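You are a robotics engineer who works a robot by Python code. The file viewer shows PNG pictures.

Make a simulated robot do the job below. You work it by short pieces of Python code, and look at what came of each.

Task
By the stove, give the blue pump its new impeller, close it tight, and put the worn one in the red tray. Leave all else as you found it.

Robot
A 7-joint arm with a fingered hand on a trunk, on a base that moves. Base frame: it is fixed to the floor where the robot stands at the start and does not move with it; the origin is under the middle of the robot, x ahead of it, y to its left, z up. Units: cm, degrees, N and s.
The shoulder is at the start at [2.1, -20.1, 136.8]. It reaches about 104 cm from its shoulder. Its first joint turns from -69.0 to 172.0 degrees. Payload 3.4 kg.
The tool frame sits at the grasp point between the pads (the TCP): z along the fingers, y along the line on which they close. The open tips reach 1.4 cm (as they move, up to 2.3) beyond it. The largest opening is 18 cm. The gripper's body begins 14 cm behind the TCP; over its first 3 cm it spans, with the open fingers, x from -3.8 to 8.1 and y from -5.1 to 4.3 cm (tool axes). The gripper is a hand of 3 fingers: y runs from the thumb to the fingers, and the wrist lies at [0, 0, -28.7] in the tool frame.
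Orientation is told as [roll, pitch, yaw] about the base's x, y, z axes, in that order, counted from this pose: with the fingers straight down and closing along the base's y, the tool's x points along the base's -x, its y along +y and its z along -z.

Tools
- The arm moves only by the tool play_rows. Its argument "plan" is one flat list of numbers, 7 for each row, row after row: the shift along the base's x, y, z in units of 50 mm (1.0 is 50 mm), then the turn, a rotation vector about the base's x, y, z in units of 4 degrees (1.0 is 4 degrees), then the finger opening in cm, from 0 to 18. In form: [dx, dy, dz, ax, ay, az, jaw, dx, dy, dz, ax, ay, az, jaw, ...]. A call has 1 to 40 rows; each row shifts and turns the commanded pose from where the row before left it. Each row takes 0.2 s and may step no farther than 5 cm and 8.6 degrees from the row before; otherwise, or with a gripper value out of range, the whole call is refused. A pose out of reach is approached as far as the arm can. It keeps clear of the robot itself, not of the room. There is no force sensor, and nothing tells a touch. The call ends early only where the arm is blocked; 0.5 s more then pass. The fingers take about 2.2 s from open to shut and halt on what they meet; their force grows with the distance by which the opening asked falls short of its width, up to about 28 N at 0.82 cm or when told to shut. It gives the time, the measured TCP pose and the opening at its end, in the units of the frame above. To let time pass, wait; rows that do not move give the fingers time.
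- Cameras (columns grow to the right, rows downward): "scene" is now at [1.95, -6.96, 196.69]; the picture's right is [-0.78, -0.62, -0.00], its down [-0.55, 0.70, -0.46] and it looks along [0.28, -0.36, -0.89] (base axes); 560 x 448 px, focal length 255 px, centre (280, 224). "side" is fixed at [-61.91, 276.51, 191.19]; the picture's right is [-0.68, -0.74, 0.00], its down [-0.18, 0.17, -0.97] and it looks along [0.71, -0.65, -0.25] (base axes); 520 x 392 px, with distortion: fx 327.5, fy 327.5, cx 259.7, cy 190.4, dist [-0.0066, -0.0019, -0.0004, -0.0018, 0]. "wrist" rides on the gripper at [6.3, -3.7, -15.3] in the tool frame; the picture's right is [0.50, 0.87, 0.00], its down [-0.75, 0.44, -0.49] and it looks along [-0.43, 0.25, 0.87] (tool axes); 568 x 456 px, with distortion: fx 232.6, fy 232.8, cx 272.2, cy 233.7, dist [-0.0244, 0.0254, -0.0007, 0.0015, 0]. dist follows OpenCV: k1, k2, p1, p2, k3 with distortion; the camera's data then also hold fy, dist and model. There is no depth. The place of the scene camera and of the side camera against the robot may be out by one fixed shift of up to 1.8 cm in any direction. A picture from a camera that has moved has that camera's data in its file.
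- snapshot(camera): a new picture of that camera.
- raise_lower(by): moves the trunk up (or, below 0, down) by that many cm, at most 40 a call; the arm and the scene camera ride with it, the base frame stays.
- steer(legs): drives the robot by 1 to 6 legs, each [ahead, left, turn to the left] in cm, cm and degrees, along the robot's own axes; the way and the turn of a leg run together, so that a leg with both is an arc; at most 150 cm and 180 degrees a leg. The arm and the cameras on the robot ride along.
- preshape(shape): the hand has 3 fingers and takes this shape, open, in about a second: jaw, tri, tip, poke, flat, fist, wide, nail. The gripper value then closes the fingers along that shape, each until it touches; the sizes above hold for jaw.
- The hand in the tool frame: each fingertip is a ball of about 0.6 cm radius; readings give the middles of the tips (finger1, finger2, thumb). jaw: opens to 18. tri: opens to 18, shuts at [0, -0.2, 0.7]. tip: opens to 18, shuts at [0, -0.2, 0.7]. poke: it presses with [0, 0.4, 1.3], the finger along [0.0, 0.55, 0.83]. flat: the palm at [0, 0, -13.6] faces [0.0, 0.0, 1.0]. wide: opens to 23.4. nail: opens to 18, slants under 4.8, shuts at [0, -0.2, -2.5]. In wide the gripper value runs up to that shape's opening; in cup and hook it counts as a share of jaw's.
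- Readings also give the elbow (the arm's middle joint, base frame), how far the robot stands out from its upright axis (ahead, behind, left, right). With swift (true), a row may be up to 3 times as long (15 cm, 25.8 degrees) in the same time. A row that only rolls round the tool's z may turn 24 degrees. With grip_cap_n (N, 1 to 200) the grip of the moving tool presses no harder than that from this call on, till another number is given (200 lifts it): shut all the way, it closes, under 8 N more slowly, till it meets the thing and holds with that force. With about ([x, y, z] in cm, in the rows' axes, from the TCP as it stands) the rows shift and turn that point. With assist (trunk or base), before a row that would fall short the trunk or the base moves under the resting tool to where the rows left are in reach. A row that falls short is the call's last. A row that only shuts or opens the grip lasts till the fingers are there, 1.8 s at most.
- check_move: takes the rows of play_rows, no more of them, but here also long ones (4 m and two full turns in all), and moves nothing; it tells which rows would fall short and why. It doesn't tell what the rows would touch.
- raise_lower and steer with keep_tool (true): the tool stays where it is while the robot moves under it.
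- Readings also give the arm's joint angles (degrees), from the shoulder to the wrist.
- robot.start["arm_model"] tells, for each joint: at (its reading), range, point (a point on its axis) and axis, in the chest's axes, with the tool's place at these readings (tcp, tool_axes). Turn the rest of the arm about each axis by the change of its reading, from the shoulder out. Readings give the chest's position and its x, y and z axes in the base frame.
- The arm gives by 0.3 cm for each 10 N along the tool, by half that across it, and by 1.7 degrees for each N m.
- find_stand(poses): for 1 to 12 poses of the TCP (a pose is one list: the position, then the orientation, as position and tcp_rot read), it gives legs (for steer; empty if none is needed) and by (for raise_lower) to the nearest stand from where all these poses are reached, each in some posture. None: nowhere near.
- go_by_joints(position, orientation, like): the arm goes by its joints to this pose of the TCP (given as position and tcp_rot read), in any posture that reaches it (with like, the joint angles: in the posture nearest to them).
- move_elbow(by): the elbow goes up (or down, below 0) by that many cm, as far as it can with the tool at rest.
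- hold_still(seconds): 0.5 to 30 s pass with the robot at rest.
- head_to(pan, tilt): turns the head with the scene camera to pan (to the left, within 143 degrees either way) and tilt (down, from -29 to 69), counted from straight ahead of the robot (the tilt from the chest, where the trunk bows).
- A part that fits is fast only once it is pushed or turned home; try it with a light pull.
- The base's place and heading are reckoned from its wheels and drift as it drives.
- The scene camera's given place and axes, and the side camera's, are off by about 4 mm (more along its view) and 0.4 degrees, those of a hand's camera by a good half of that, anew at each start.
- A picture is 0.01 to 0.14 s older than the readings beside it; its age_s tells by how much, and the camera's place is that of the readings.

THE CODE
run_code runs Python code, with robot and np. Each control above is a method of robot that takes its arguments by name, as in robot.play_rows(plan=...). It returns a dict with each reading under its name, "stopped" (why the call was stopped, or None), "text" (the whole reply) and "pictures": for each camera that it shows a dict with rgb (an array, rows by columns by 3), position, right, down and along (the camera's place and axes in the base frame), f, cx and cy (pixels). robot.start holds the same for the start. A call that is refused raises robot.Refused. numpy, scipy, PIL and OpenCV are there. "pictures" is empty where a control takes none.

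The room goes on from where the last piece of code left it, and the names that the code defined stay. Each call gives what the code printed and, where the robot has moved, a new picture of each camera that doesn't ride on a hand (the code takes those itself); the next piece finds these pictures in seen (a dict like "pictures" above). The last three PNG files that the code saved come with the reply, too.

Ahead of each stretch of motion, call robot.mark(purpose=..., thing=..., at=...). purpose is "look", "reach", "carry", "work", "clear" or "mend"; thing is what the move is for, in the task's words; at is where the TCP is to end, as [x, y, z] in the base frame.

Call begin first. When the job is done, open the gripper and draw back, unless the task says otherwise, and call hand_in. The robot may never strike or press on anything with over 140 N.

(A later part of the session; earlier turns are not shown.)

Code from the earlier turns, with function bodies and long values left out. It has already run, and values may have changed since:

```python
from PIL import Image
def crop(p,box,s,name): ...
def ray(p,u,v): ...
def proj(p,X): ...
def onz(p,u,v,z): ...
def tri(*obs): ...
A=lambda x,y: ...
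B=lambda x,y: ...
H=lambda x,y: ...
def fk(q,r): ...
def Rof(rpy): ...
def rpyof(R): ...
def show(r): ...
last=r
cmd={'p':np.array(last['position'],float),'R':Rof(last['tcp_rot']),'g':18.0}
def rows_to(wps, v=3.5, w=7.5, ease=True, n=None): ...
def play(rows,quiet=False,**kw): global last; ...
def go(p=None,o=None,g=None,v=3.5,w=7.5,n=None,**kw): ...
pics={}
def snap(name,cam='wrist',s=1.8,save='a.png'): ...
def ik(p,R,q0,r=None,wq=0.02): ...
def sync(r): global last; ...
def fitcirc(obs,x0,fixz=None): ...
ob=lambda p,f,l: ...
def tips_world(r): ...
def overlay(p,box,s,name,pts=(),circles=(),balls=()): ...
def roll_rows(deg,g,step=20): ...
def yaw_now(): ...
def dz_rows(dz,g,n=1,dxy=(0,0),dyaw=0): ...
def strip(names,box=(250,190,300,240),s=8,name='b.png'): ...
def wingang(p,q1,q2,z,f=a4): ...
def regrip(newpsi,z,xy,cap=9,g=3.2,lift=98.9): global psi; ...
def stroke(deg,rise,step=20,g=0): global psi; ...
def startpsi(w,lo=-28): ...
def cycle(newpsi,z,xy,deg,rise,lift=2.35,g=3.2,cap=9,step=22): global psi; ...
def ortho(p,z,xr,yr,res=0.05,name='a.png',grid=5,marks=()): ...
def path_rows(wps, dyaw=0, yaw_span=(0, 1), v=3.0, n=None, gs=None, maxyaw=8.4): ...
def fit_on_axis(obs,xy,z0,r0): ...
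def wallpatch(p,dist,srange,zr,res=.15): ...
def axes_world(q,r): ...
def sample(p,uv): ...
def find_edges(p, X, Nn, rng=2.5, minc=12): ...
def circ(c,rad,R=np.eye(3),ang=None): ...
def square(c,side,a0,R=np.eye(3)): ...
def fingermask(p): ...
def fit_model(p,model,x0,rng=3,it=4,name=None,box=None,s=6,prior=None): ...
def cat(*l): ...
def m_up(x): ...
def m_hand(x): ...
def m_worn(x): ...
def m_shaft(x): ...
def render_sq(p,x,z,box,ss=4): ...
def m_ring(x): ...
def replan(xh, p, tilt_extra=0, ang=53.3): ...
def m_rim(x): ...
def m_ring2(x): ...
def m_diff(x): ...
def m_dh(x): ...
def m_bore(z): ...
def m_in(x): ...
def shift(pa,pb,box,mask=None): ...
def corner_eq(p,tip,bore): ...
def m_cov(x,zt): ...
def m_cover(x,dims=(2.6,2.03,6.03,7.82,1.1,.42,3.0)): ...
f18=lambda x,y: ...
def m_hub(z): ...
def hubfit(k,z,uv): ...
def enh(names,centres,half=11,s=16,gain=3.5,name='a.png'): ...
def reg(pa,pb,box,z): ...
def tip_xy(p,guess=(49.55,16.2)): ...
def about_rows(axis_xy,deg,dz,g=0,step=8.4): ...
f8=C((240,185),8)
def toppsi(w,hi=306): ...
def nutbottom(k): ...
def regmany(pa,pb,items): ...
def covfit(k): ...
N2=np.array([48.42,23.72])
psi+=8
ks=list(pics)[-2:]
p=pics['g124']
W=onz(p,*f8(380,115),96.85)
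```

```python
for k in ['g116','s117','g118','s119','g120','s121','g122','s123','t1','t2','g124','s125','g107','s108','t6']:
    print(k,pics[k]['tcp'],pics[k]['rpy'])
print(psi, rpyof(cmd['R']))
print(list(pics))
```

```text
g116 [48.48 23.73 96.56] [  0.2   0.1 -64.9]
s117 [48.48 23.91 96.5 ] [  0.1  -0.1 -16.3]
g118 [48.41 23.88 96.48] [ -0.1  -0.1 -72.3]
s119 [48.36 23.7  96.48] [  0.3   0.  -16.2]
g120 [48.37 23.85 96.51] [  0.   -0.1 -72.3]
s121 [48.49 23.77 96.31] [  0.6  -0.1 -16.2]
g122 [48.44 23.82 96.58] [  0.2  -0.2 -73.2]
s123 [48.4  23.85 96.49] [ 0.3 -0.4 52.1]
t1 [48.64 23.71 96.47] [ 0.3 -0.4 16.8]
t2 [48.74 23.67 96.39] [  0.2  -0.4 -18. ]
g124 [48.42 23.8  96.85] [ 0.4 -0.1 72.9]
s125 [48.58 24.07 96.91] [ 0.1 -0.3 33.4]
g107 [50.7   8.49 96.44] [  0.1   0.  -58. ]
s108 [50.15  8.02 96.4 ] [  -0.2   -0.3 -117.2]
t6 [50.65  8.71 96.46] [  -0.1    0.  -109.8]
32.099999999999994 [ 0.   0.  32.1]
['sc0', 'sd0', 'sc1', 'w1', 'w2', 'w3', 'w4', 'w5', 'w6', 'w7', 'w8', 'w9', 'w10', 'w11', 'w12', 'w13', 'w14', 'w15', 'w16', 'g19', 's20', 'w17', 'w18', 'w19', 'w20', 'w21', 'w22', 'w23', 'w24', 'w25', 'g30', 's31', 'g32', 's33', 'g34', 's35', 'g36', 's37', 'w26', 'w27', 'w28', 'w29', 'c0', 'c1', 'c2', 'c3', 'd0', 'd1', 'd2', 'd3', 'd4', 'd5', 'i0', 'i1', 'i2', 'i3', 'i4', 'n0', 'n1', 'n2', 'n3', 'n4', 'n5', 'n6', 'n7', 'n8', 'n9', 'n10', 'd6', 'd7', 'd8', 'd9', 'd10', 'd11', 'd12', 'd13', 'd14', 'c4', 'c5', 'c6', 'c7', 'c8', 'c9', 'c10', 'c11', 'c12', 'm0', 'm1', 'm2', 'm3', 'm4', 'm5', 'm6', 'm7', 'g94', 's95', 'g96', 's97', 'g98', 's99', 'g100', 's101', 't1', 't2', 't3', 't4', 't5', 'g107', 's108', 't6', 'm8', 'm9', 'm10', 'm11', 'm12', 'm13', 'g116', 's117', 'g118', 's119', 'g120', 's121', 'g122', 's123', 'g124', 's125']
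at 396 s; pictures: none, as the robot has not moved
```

```python
robot.mark(purpose='work',thing='far wing nut',at=[48.42,23.72,96.45])
play(roll_rows(12,0,12),quiet=True);psi+=12
k8=cycle(14.5,96.45,N2,-39,0,step=10,cap=12,g=3.3)
ks=list(pics)[-2:];print(ks,[pics[k]['rpy'] for k in ks])
strip(ks,box=(240,185,310,250),s=8,name='a.png')
```

```text
s127 t 402.3 grip [48.38, 23.7, 96.39] 1.31 end [48.71, 23.18, 96.33] 1.01 cmd [48.42 23.72 96.45] J7 169.2 [-0.1, -0.1, -23.4] [[1.72, 0.38, 0.67], [-0.38, -0.49, 0.31], [0.01, -0.53, 0.6]]
['g126', 's127'] [array([ 0.5, -0.2, 15.5]), array([ -0.1,  -0.1, -23.4])]
at 402 s; pictures: scene, side, a.png
```

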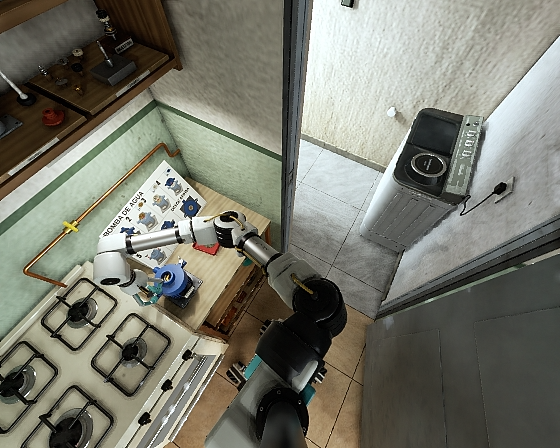

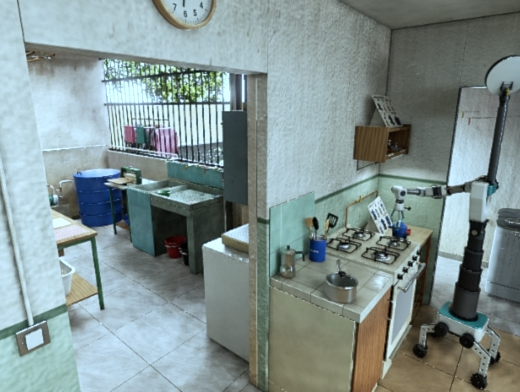

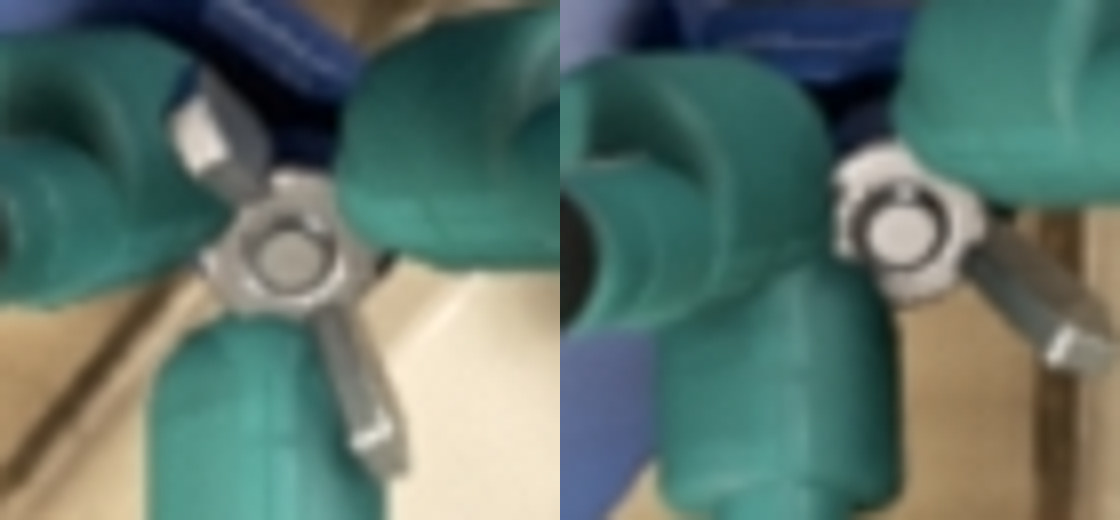

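```python
for k,c,t,o in (('g126',(294,256),(378,445),0),('s127',(901,236),(1080,352),560)):
    p=pics[k]
    C=onz(p,*f8(c[0]-o,c[1]),96.0);W=onz(p,*f8(t[0]-o,t[1]),96.85)
    print(k,C.round(2),W.round(2),round(np.degrees(np.arctan2(*(W-C)[1::-1]))%180,1))
ks=['w1','w2','w3','w4','w5','w6','w7','w8','w9','w10','w11','w12','w13','w14','w15','w16','g19','s20','w17','w18','w19','w20','w21','w22','w23','w24','w25','g30','s31','g32','s33','g34','s35','g36','s37']
for k in ks: print(k,pics[k].get('tcp'),pics[k].get('rpy'))
def grid(ks,box,s,cols,name):
    from PIL import ImageDraw
    w=int((box[2]-box[0])*s);h=int((box[3]-box[1])*s)
    im=Image.new('RGB',(w*cols,h*int(np.ceil(len(ks)/cols))))
    for i,k in enumerate(ks):
        t=Image.fromarray(pics[k]['rgb']).crop(box).resize((w,h),Image.BICUBIC);ImageDraw.Draw(t).text((4,4),k,fill=(255,255,0))
        im.paste(t,(w*(i%cols),h*(i//cols)))
    im.save(name)
grid(ks[:18],(235,175,315,255),3.2,6,'a.png');grid(ks[18:],(235,175,315,255),3.2,6,'b.png')
```

```text
g126 [48.32 23.98 96.  ] [48.84 25.63 96.85] 72.3
s127 [48.36 24.03 96.  ] [48.92 25.7  96.85] 71.3
w1 [ 42.27  -7.84 104.18] [0.1 0.  0.1]
w2 [ 47.28   4.83 105.05] [  0.    0.1 -15.5]
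w3 [ 50.41   8.51 106.9 ] [ -0.1   0.1 -22. ]
w4 [50.62  8.78 99.43] [ -0.1   0.2 -22. ]
w5 [50.6   8.62 96.3 ] [ -0.1   0.2 -22. ]
w6 [50.53  8.57 96.34] [ 0.2  0.2 38.1]
w7 [50.42  7.98 96.4 ] [  0.   -0.2 -81.9]
w8 [50.59  8.67 96.4 ] [  0.    0.1 -82. ]
w9 [50.7   8.73 96.6 ] [ 0.1 -0.2 19.5]
w10 [50.8   8.39 96.58] [  0.2  -0.5 -60.3]
w11 [50.87  8.26 96.73] [  0.1  -0.3 -60. ]
w12 [50.87  8.26 96.73] [  0.1  -0.3 -60. ]
w13 [50.75  8.44 96.62] [ 0.  -0.1 -5.2]
w14 [50.7   8.34 96.76] [ -0.3   0.1 -55.4]
w15 [50.62  8.44 96.71] [ 0.1 -0.1  4.7]
w16 [50.41  8.35 96.9 ] [  0.    0.2 -54.7]
g19 [50.92  8.61 96.84] [ 0.5 -0.3  4.7]
s20 [50.62  8.35 97.25] [  0.1  -0.3 -55.2]
w17 [50.59  8.57 97.91] [  0.1  -0.2 -55.3]
w18 [45.17  0.11 83.99] [  0.   0. -20.]
w19 [45.09 -0.05 81.86] [  0.    0.  -19.9]
w20 [45.09  0.04 81.56] [  0.    0.  -19.9]
w21 [45.11  0.05 81.55] [  0.    0.  -19.9]
w22 [48.27 24.07 99.1 ] [ 0.4 -0.2 38. ]
w23 [48.34 23.95 96.38] [ 0.4 -0.3 37.9]
w24 [48.28 24.02 96.41] [ 0.1  0.  98.4]
w25 [48.58 23.72 96.48] [  0.2  -0.2 -43.8]
g30 [48.26 23.79 96.64] [ 0.1  0.  13.1]
s31 [48.38 23.94 96.68] [  0.3   0.1 -43.7]
g32 [48.32 24.01 96.84] [ 0.  -0.1 13.2]
s33 [48.33 24.02 96.86] [  0.3   0.1 -43.9]
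g34 [48.46 23.87 96.6 ] [ 0.3 -0.2 13.1]
s35 [48.48 23.95 96.7 ] [  0.1  -0.2 -43.4]
g36 [48.46 23.87 96.7 ] [ 0.5  0.  15.3]
s37 [48.45 24.09 97.1 ] [  0.2   0.1 -41.8]
at 402 s; pictures: a.png, b.png
```

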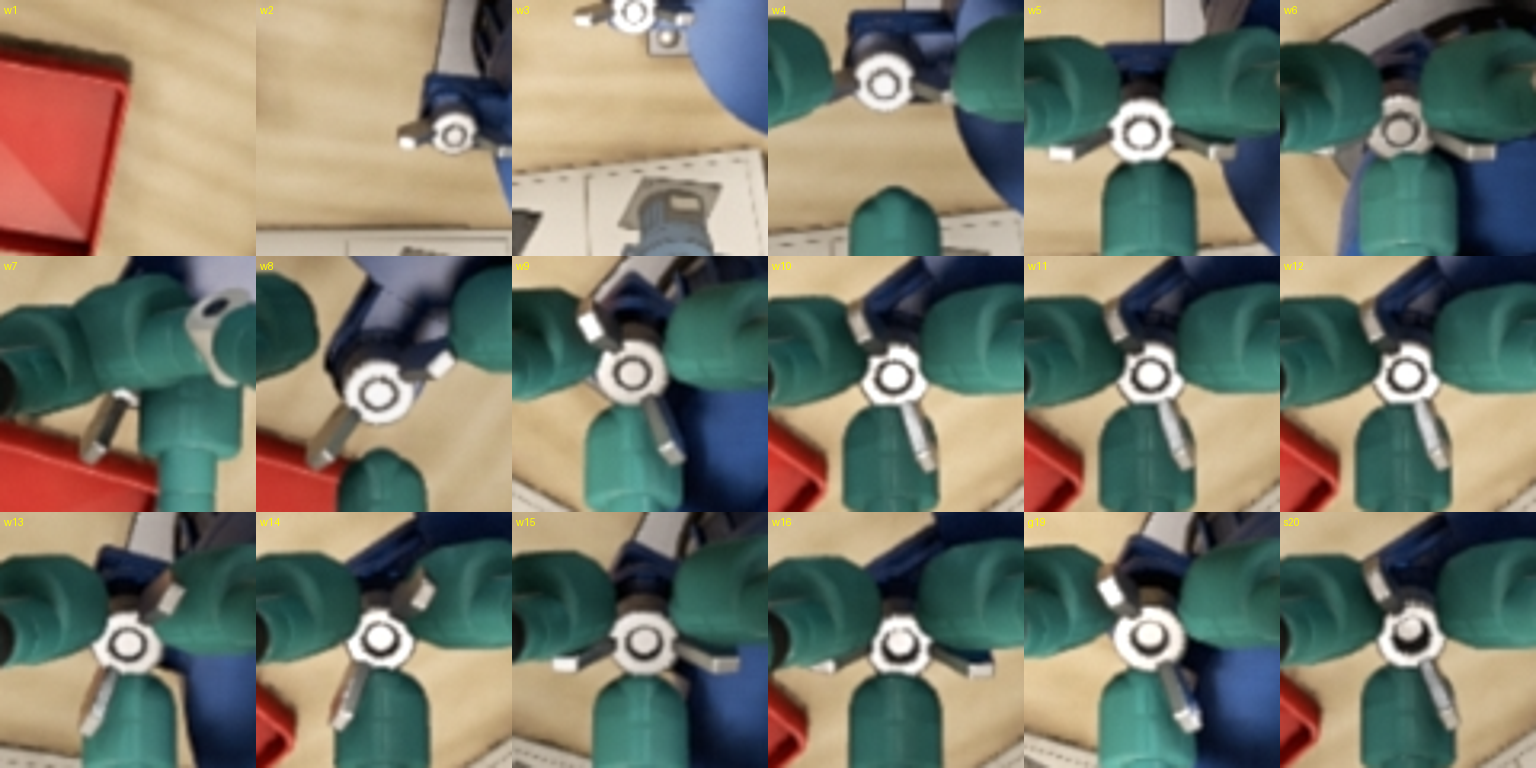

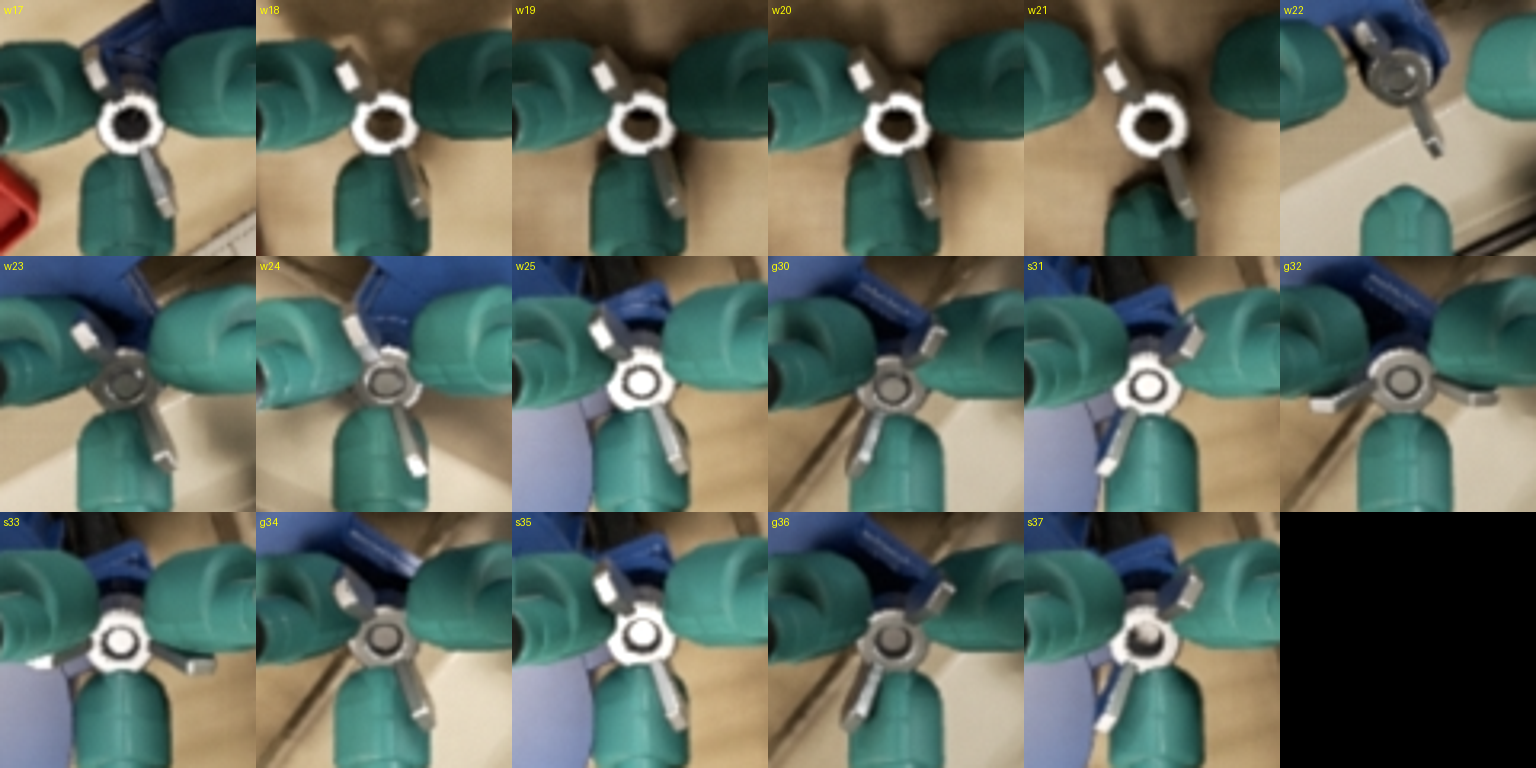

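```python
robot.mark(purpose='clear',thing='far wing nut',at=[38,18,111])
rows=[[0,0,0,0,0,6/4,3.4],[0,0,0,0,0,0,3.4]]
save=dict(cmd);cmd['g']=3.4
rows+=path_rows([(48.42,23.72,100.3),(45.5,22.2,105.5),(38,18,111)],dyaw=18.5,yaw_span=(0.4,1),v=2.6,gs=([0,0.35,1],[3.4,3.6,12]))
cmd.update(save)
print(robot.check_move(plan=[float(x) for r in rows for x in r])['text'])
play(rows,grip_cap_n=200);psi+=24.5
p=snap('fin',save='a.png')
crop(p,(130,40,430,300),4,'b.png')
print(last['text'])
```

```text
every row is in reach
fingertips at the last pose, as now bent (base frame): [[36.3, 18.5, 110.3], [38.4, 17.6, 110.7], [38.0, 17.5, 110.4]]
{'t': 405.3, 'stopped': None, 'position': [38.22, 18.04, 111.04], 'tcp_rot': [0.0, -0.3, 0.8], 'gripper_width': 11.8, 'joint angles': [82.6, 26.1, -75.8, 101.4, -95.0, 102.0, 163.3], 'elbow': [31.35, -16.1, 132.98]}
  cmd [ 38.  18. 111.] [0. 0. 0.] 12.0
t: 405.3
position: [38.22, 18.04, 111.04]
tcp_rot: [0.0, -0.3, 0.8]
gripper_width: 11.8
shape: jaw
fingertips: [[5.68, 3.38, 0.76], [-5.69, 3.27, 0.66], [0.05, -6.6, 0.7]]
joint angles: [82.6, 26.1, -75.8, 101.4, -95.0, 102.0, 163.3]
elbow: [31.35, -16.1, 132.98]
joints allow a turn about the tool's z of: [10.0, -330.0]
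trunk travel left (down, up): [-47.4, 6.9]
robot x, y, heading: [-6.64, 18.14, 0.5]
stands out: [55.6, 28.0, 26.1, 41.9]
chest position: [-6.14, 17.61, 136.78]
chest axes: [[1.0, 0.0033, -0.0056], [-0.0033, 1.0, 0.003], [0.0056, -0.003, 1.0]]
head pan, tilt: [-51.7, 62.6]
at 405 s; pictures: scene, side, a.png, b.png
```

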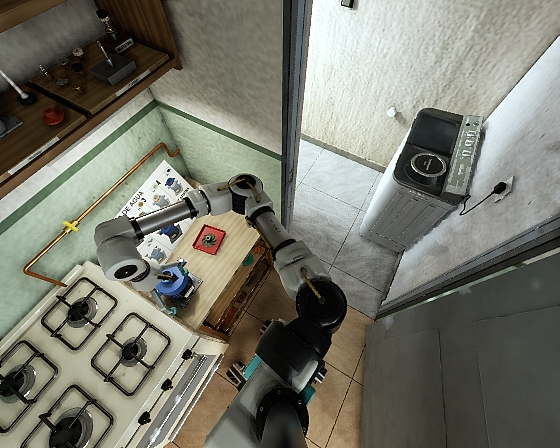

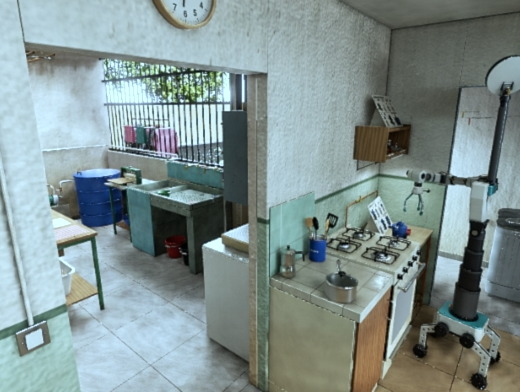

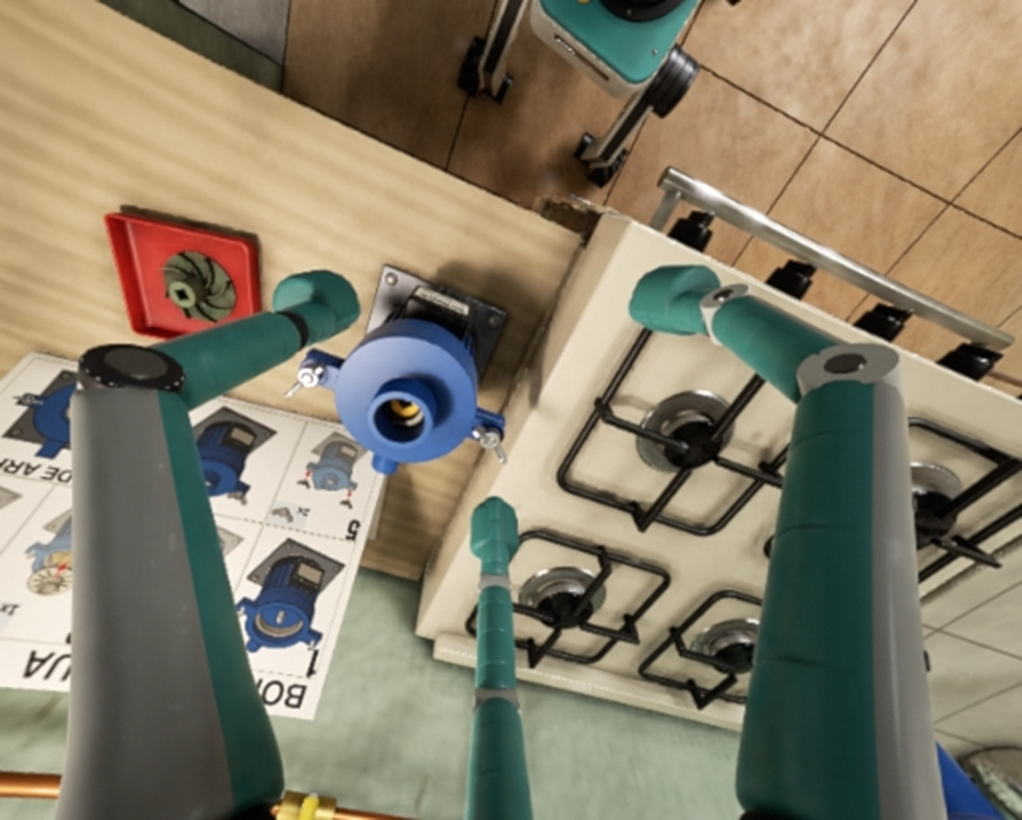

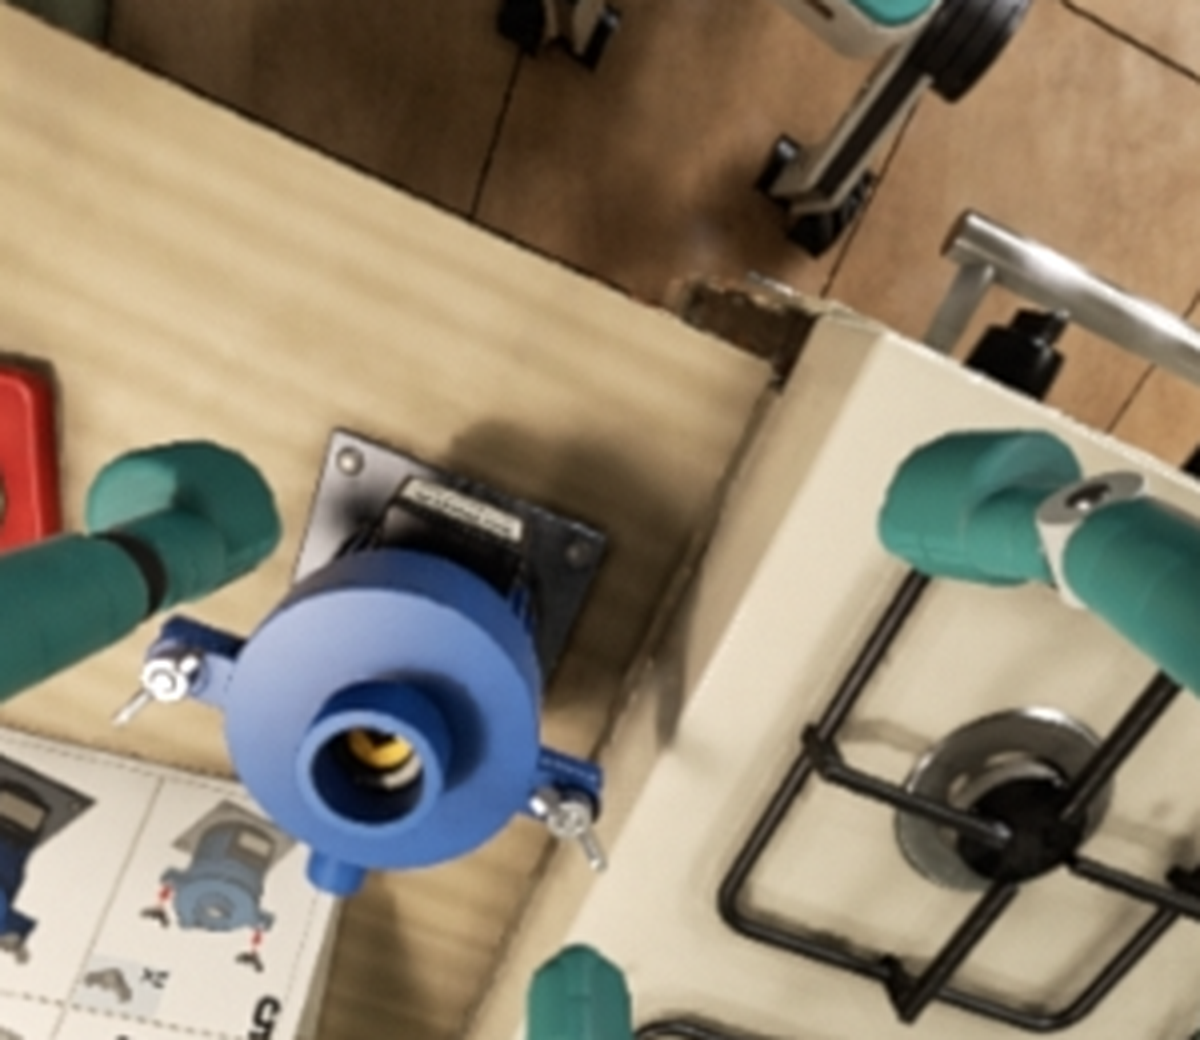

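```python
p=pics['fin']
fb=lambda u,v:(130+u/4-0.375,40+v/4-0.375)
for nm,c,t in (('far',(570,818),(598,860)),('near',(167,678),(122,718))):
    C=onz(p,*fb(*c),96.0);W=onz(p,*fb(*t),96.85)
    print(nm,C.round(2),round(np.degrees(np.arctan2(*(W-C)[1::-1]))%180,1))
def pair(a,b,box,s,name):
    w=int((box[2]-box[0])*s);h=int((box[3]-box[1])*s);im=Image.new('RGB',(2*w,h))
    for i,q in enumerate((a,b)): im.paste(Image.fromarray(q['rgb']).crop(box).resize((w,h),Image.BICUBIC),(w*i,0))
    im.save(name)
pair(pics['sd0'],seen['side'],(260,80,520,392),2.8,'a.png')
pair(pics['sc1'],seen['scene'],(0,100,330,400),2.3,'b.png')
```

```text
far [48.08 24.   96.  ] 69.0
near [50.4   8.67 96.  ] 158.0
at 405 s; pictures: a.png, b.png
```

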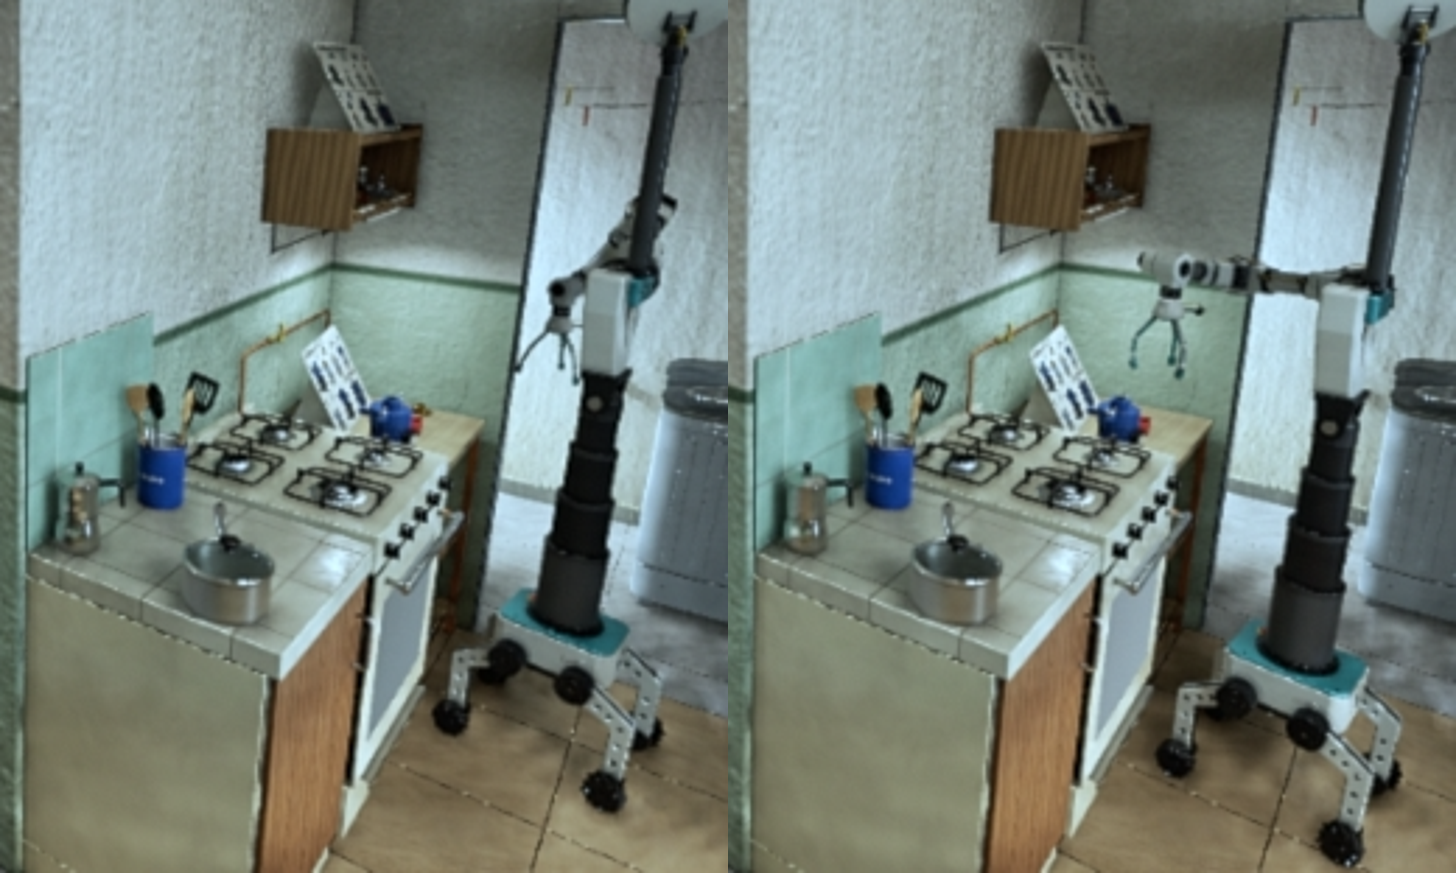

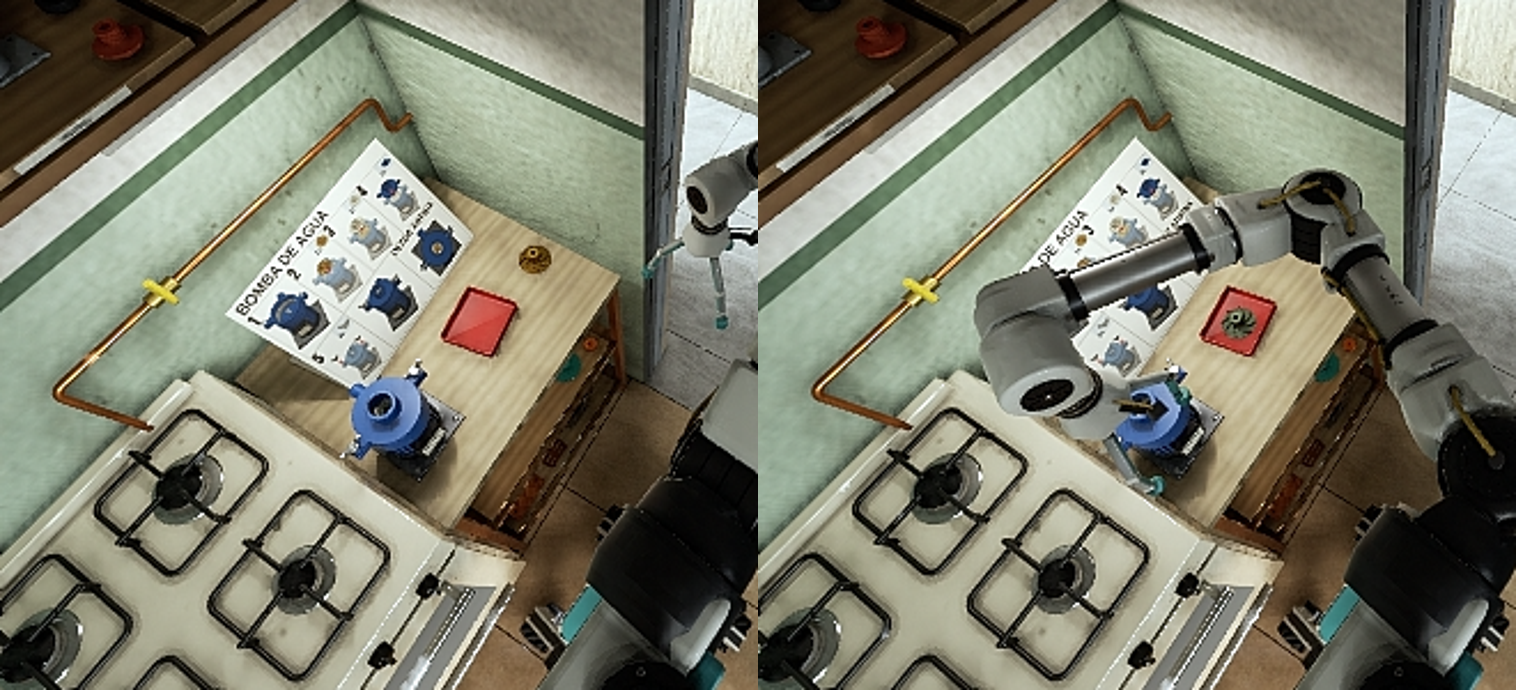

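Request:
hand_in()

```text
Handed in.
```

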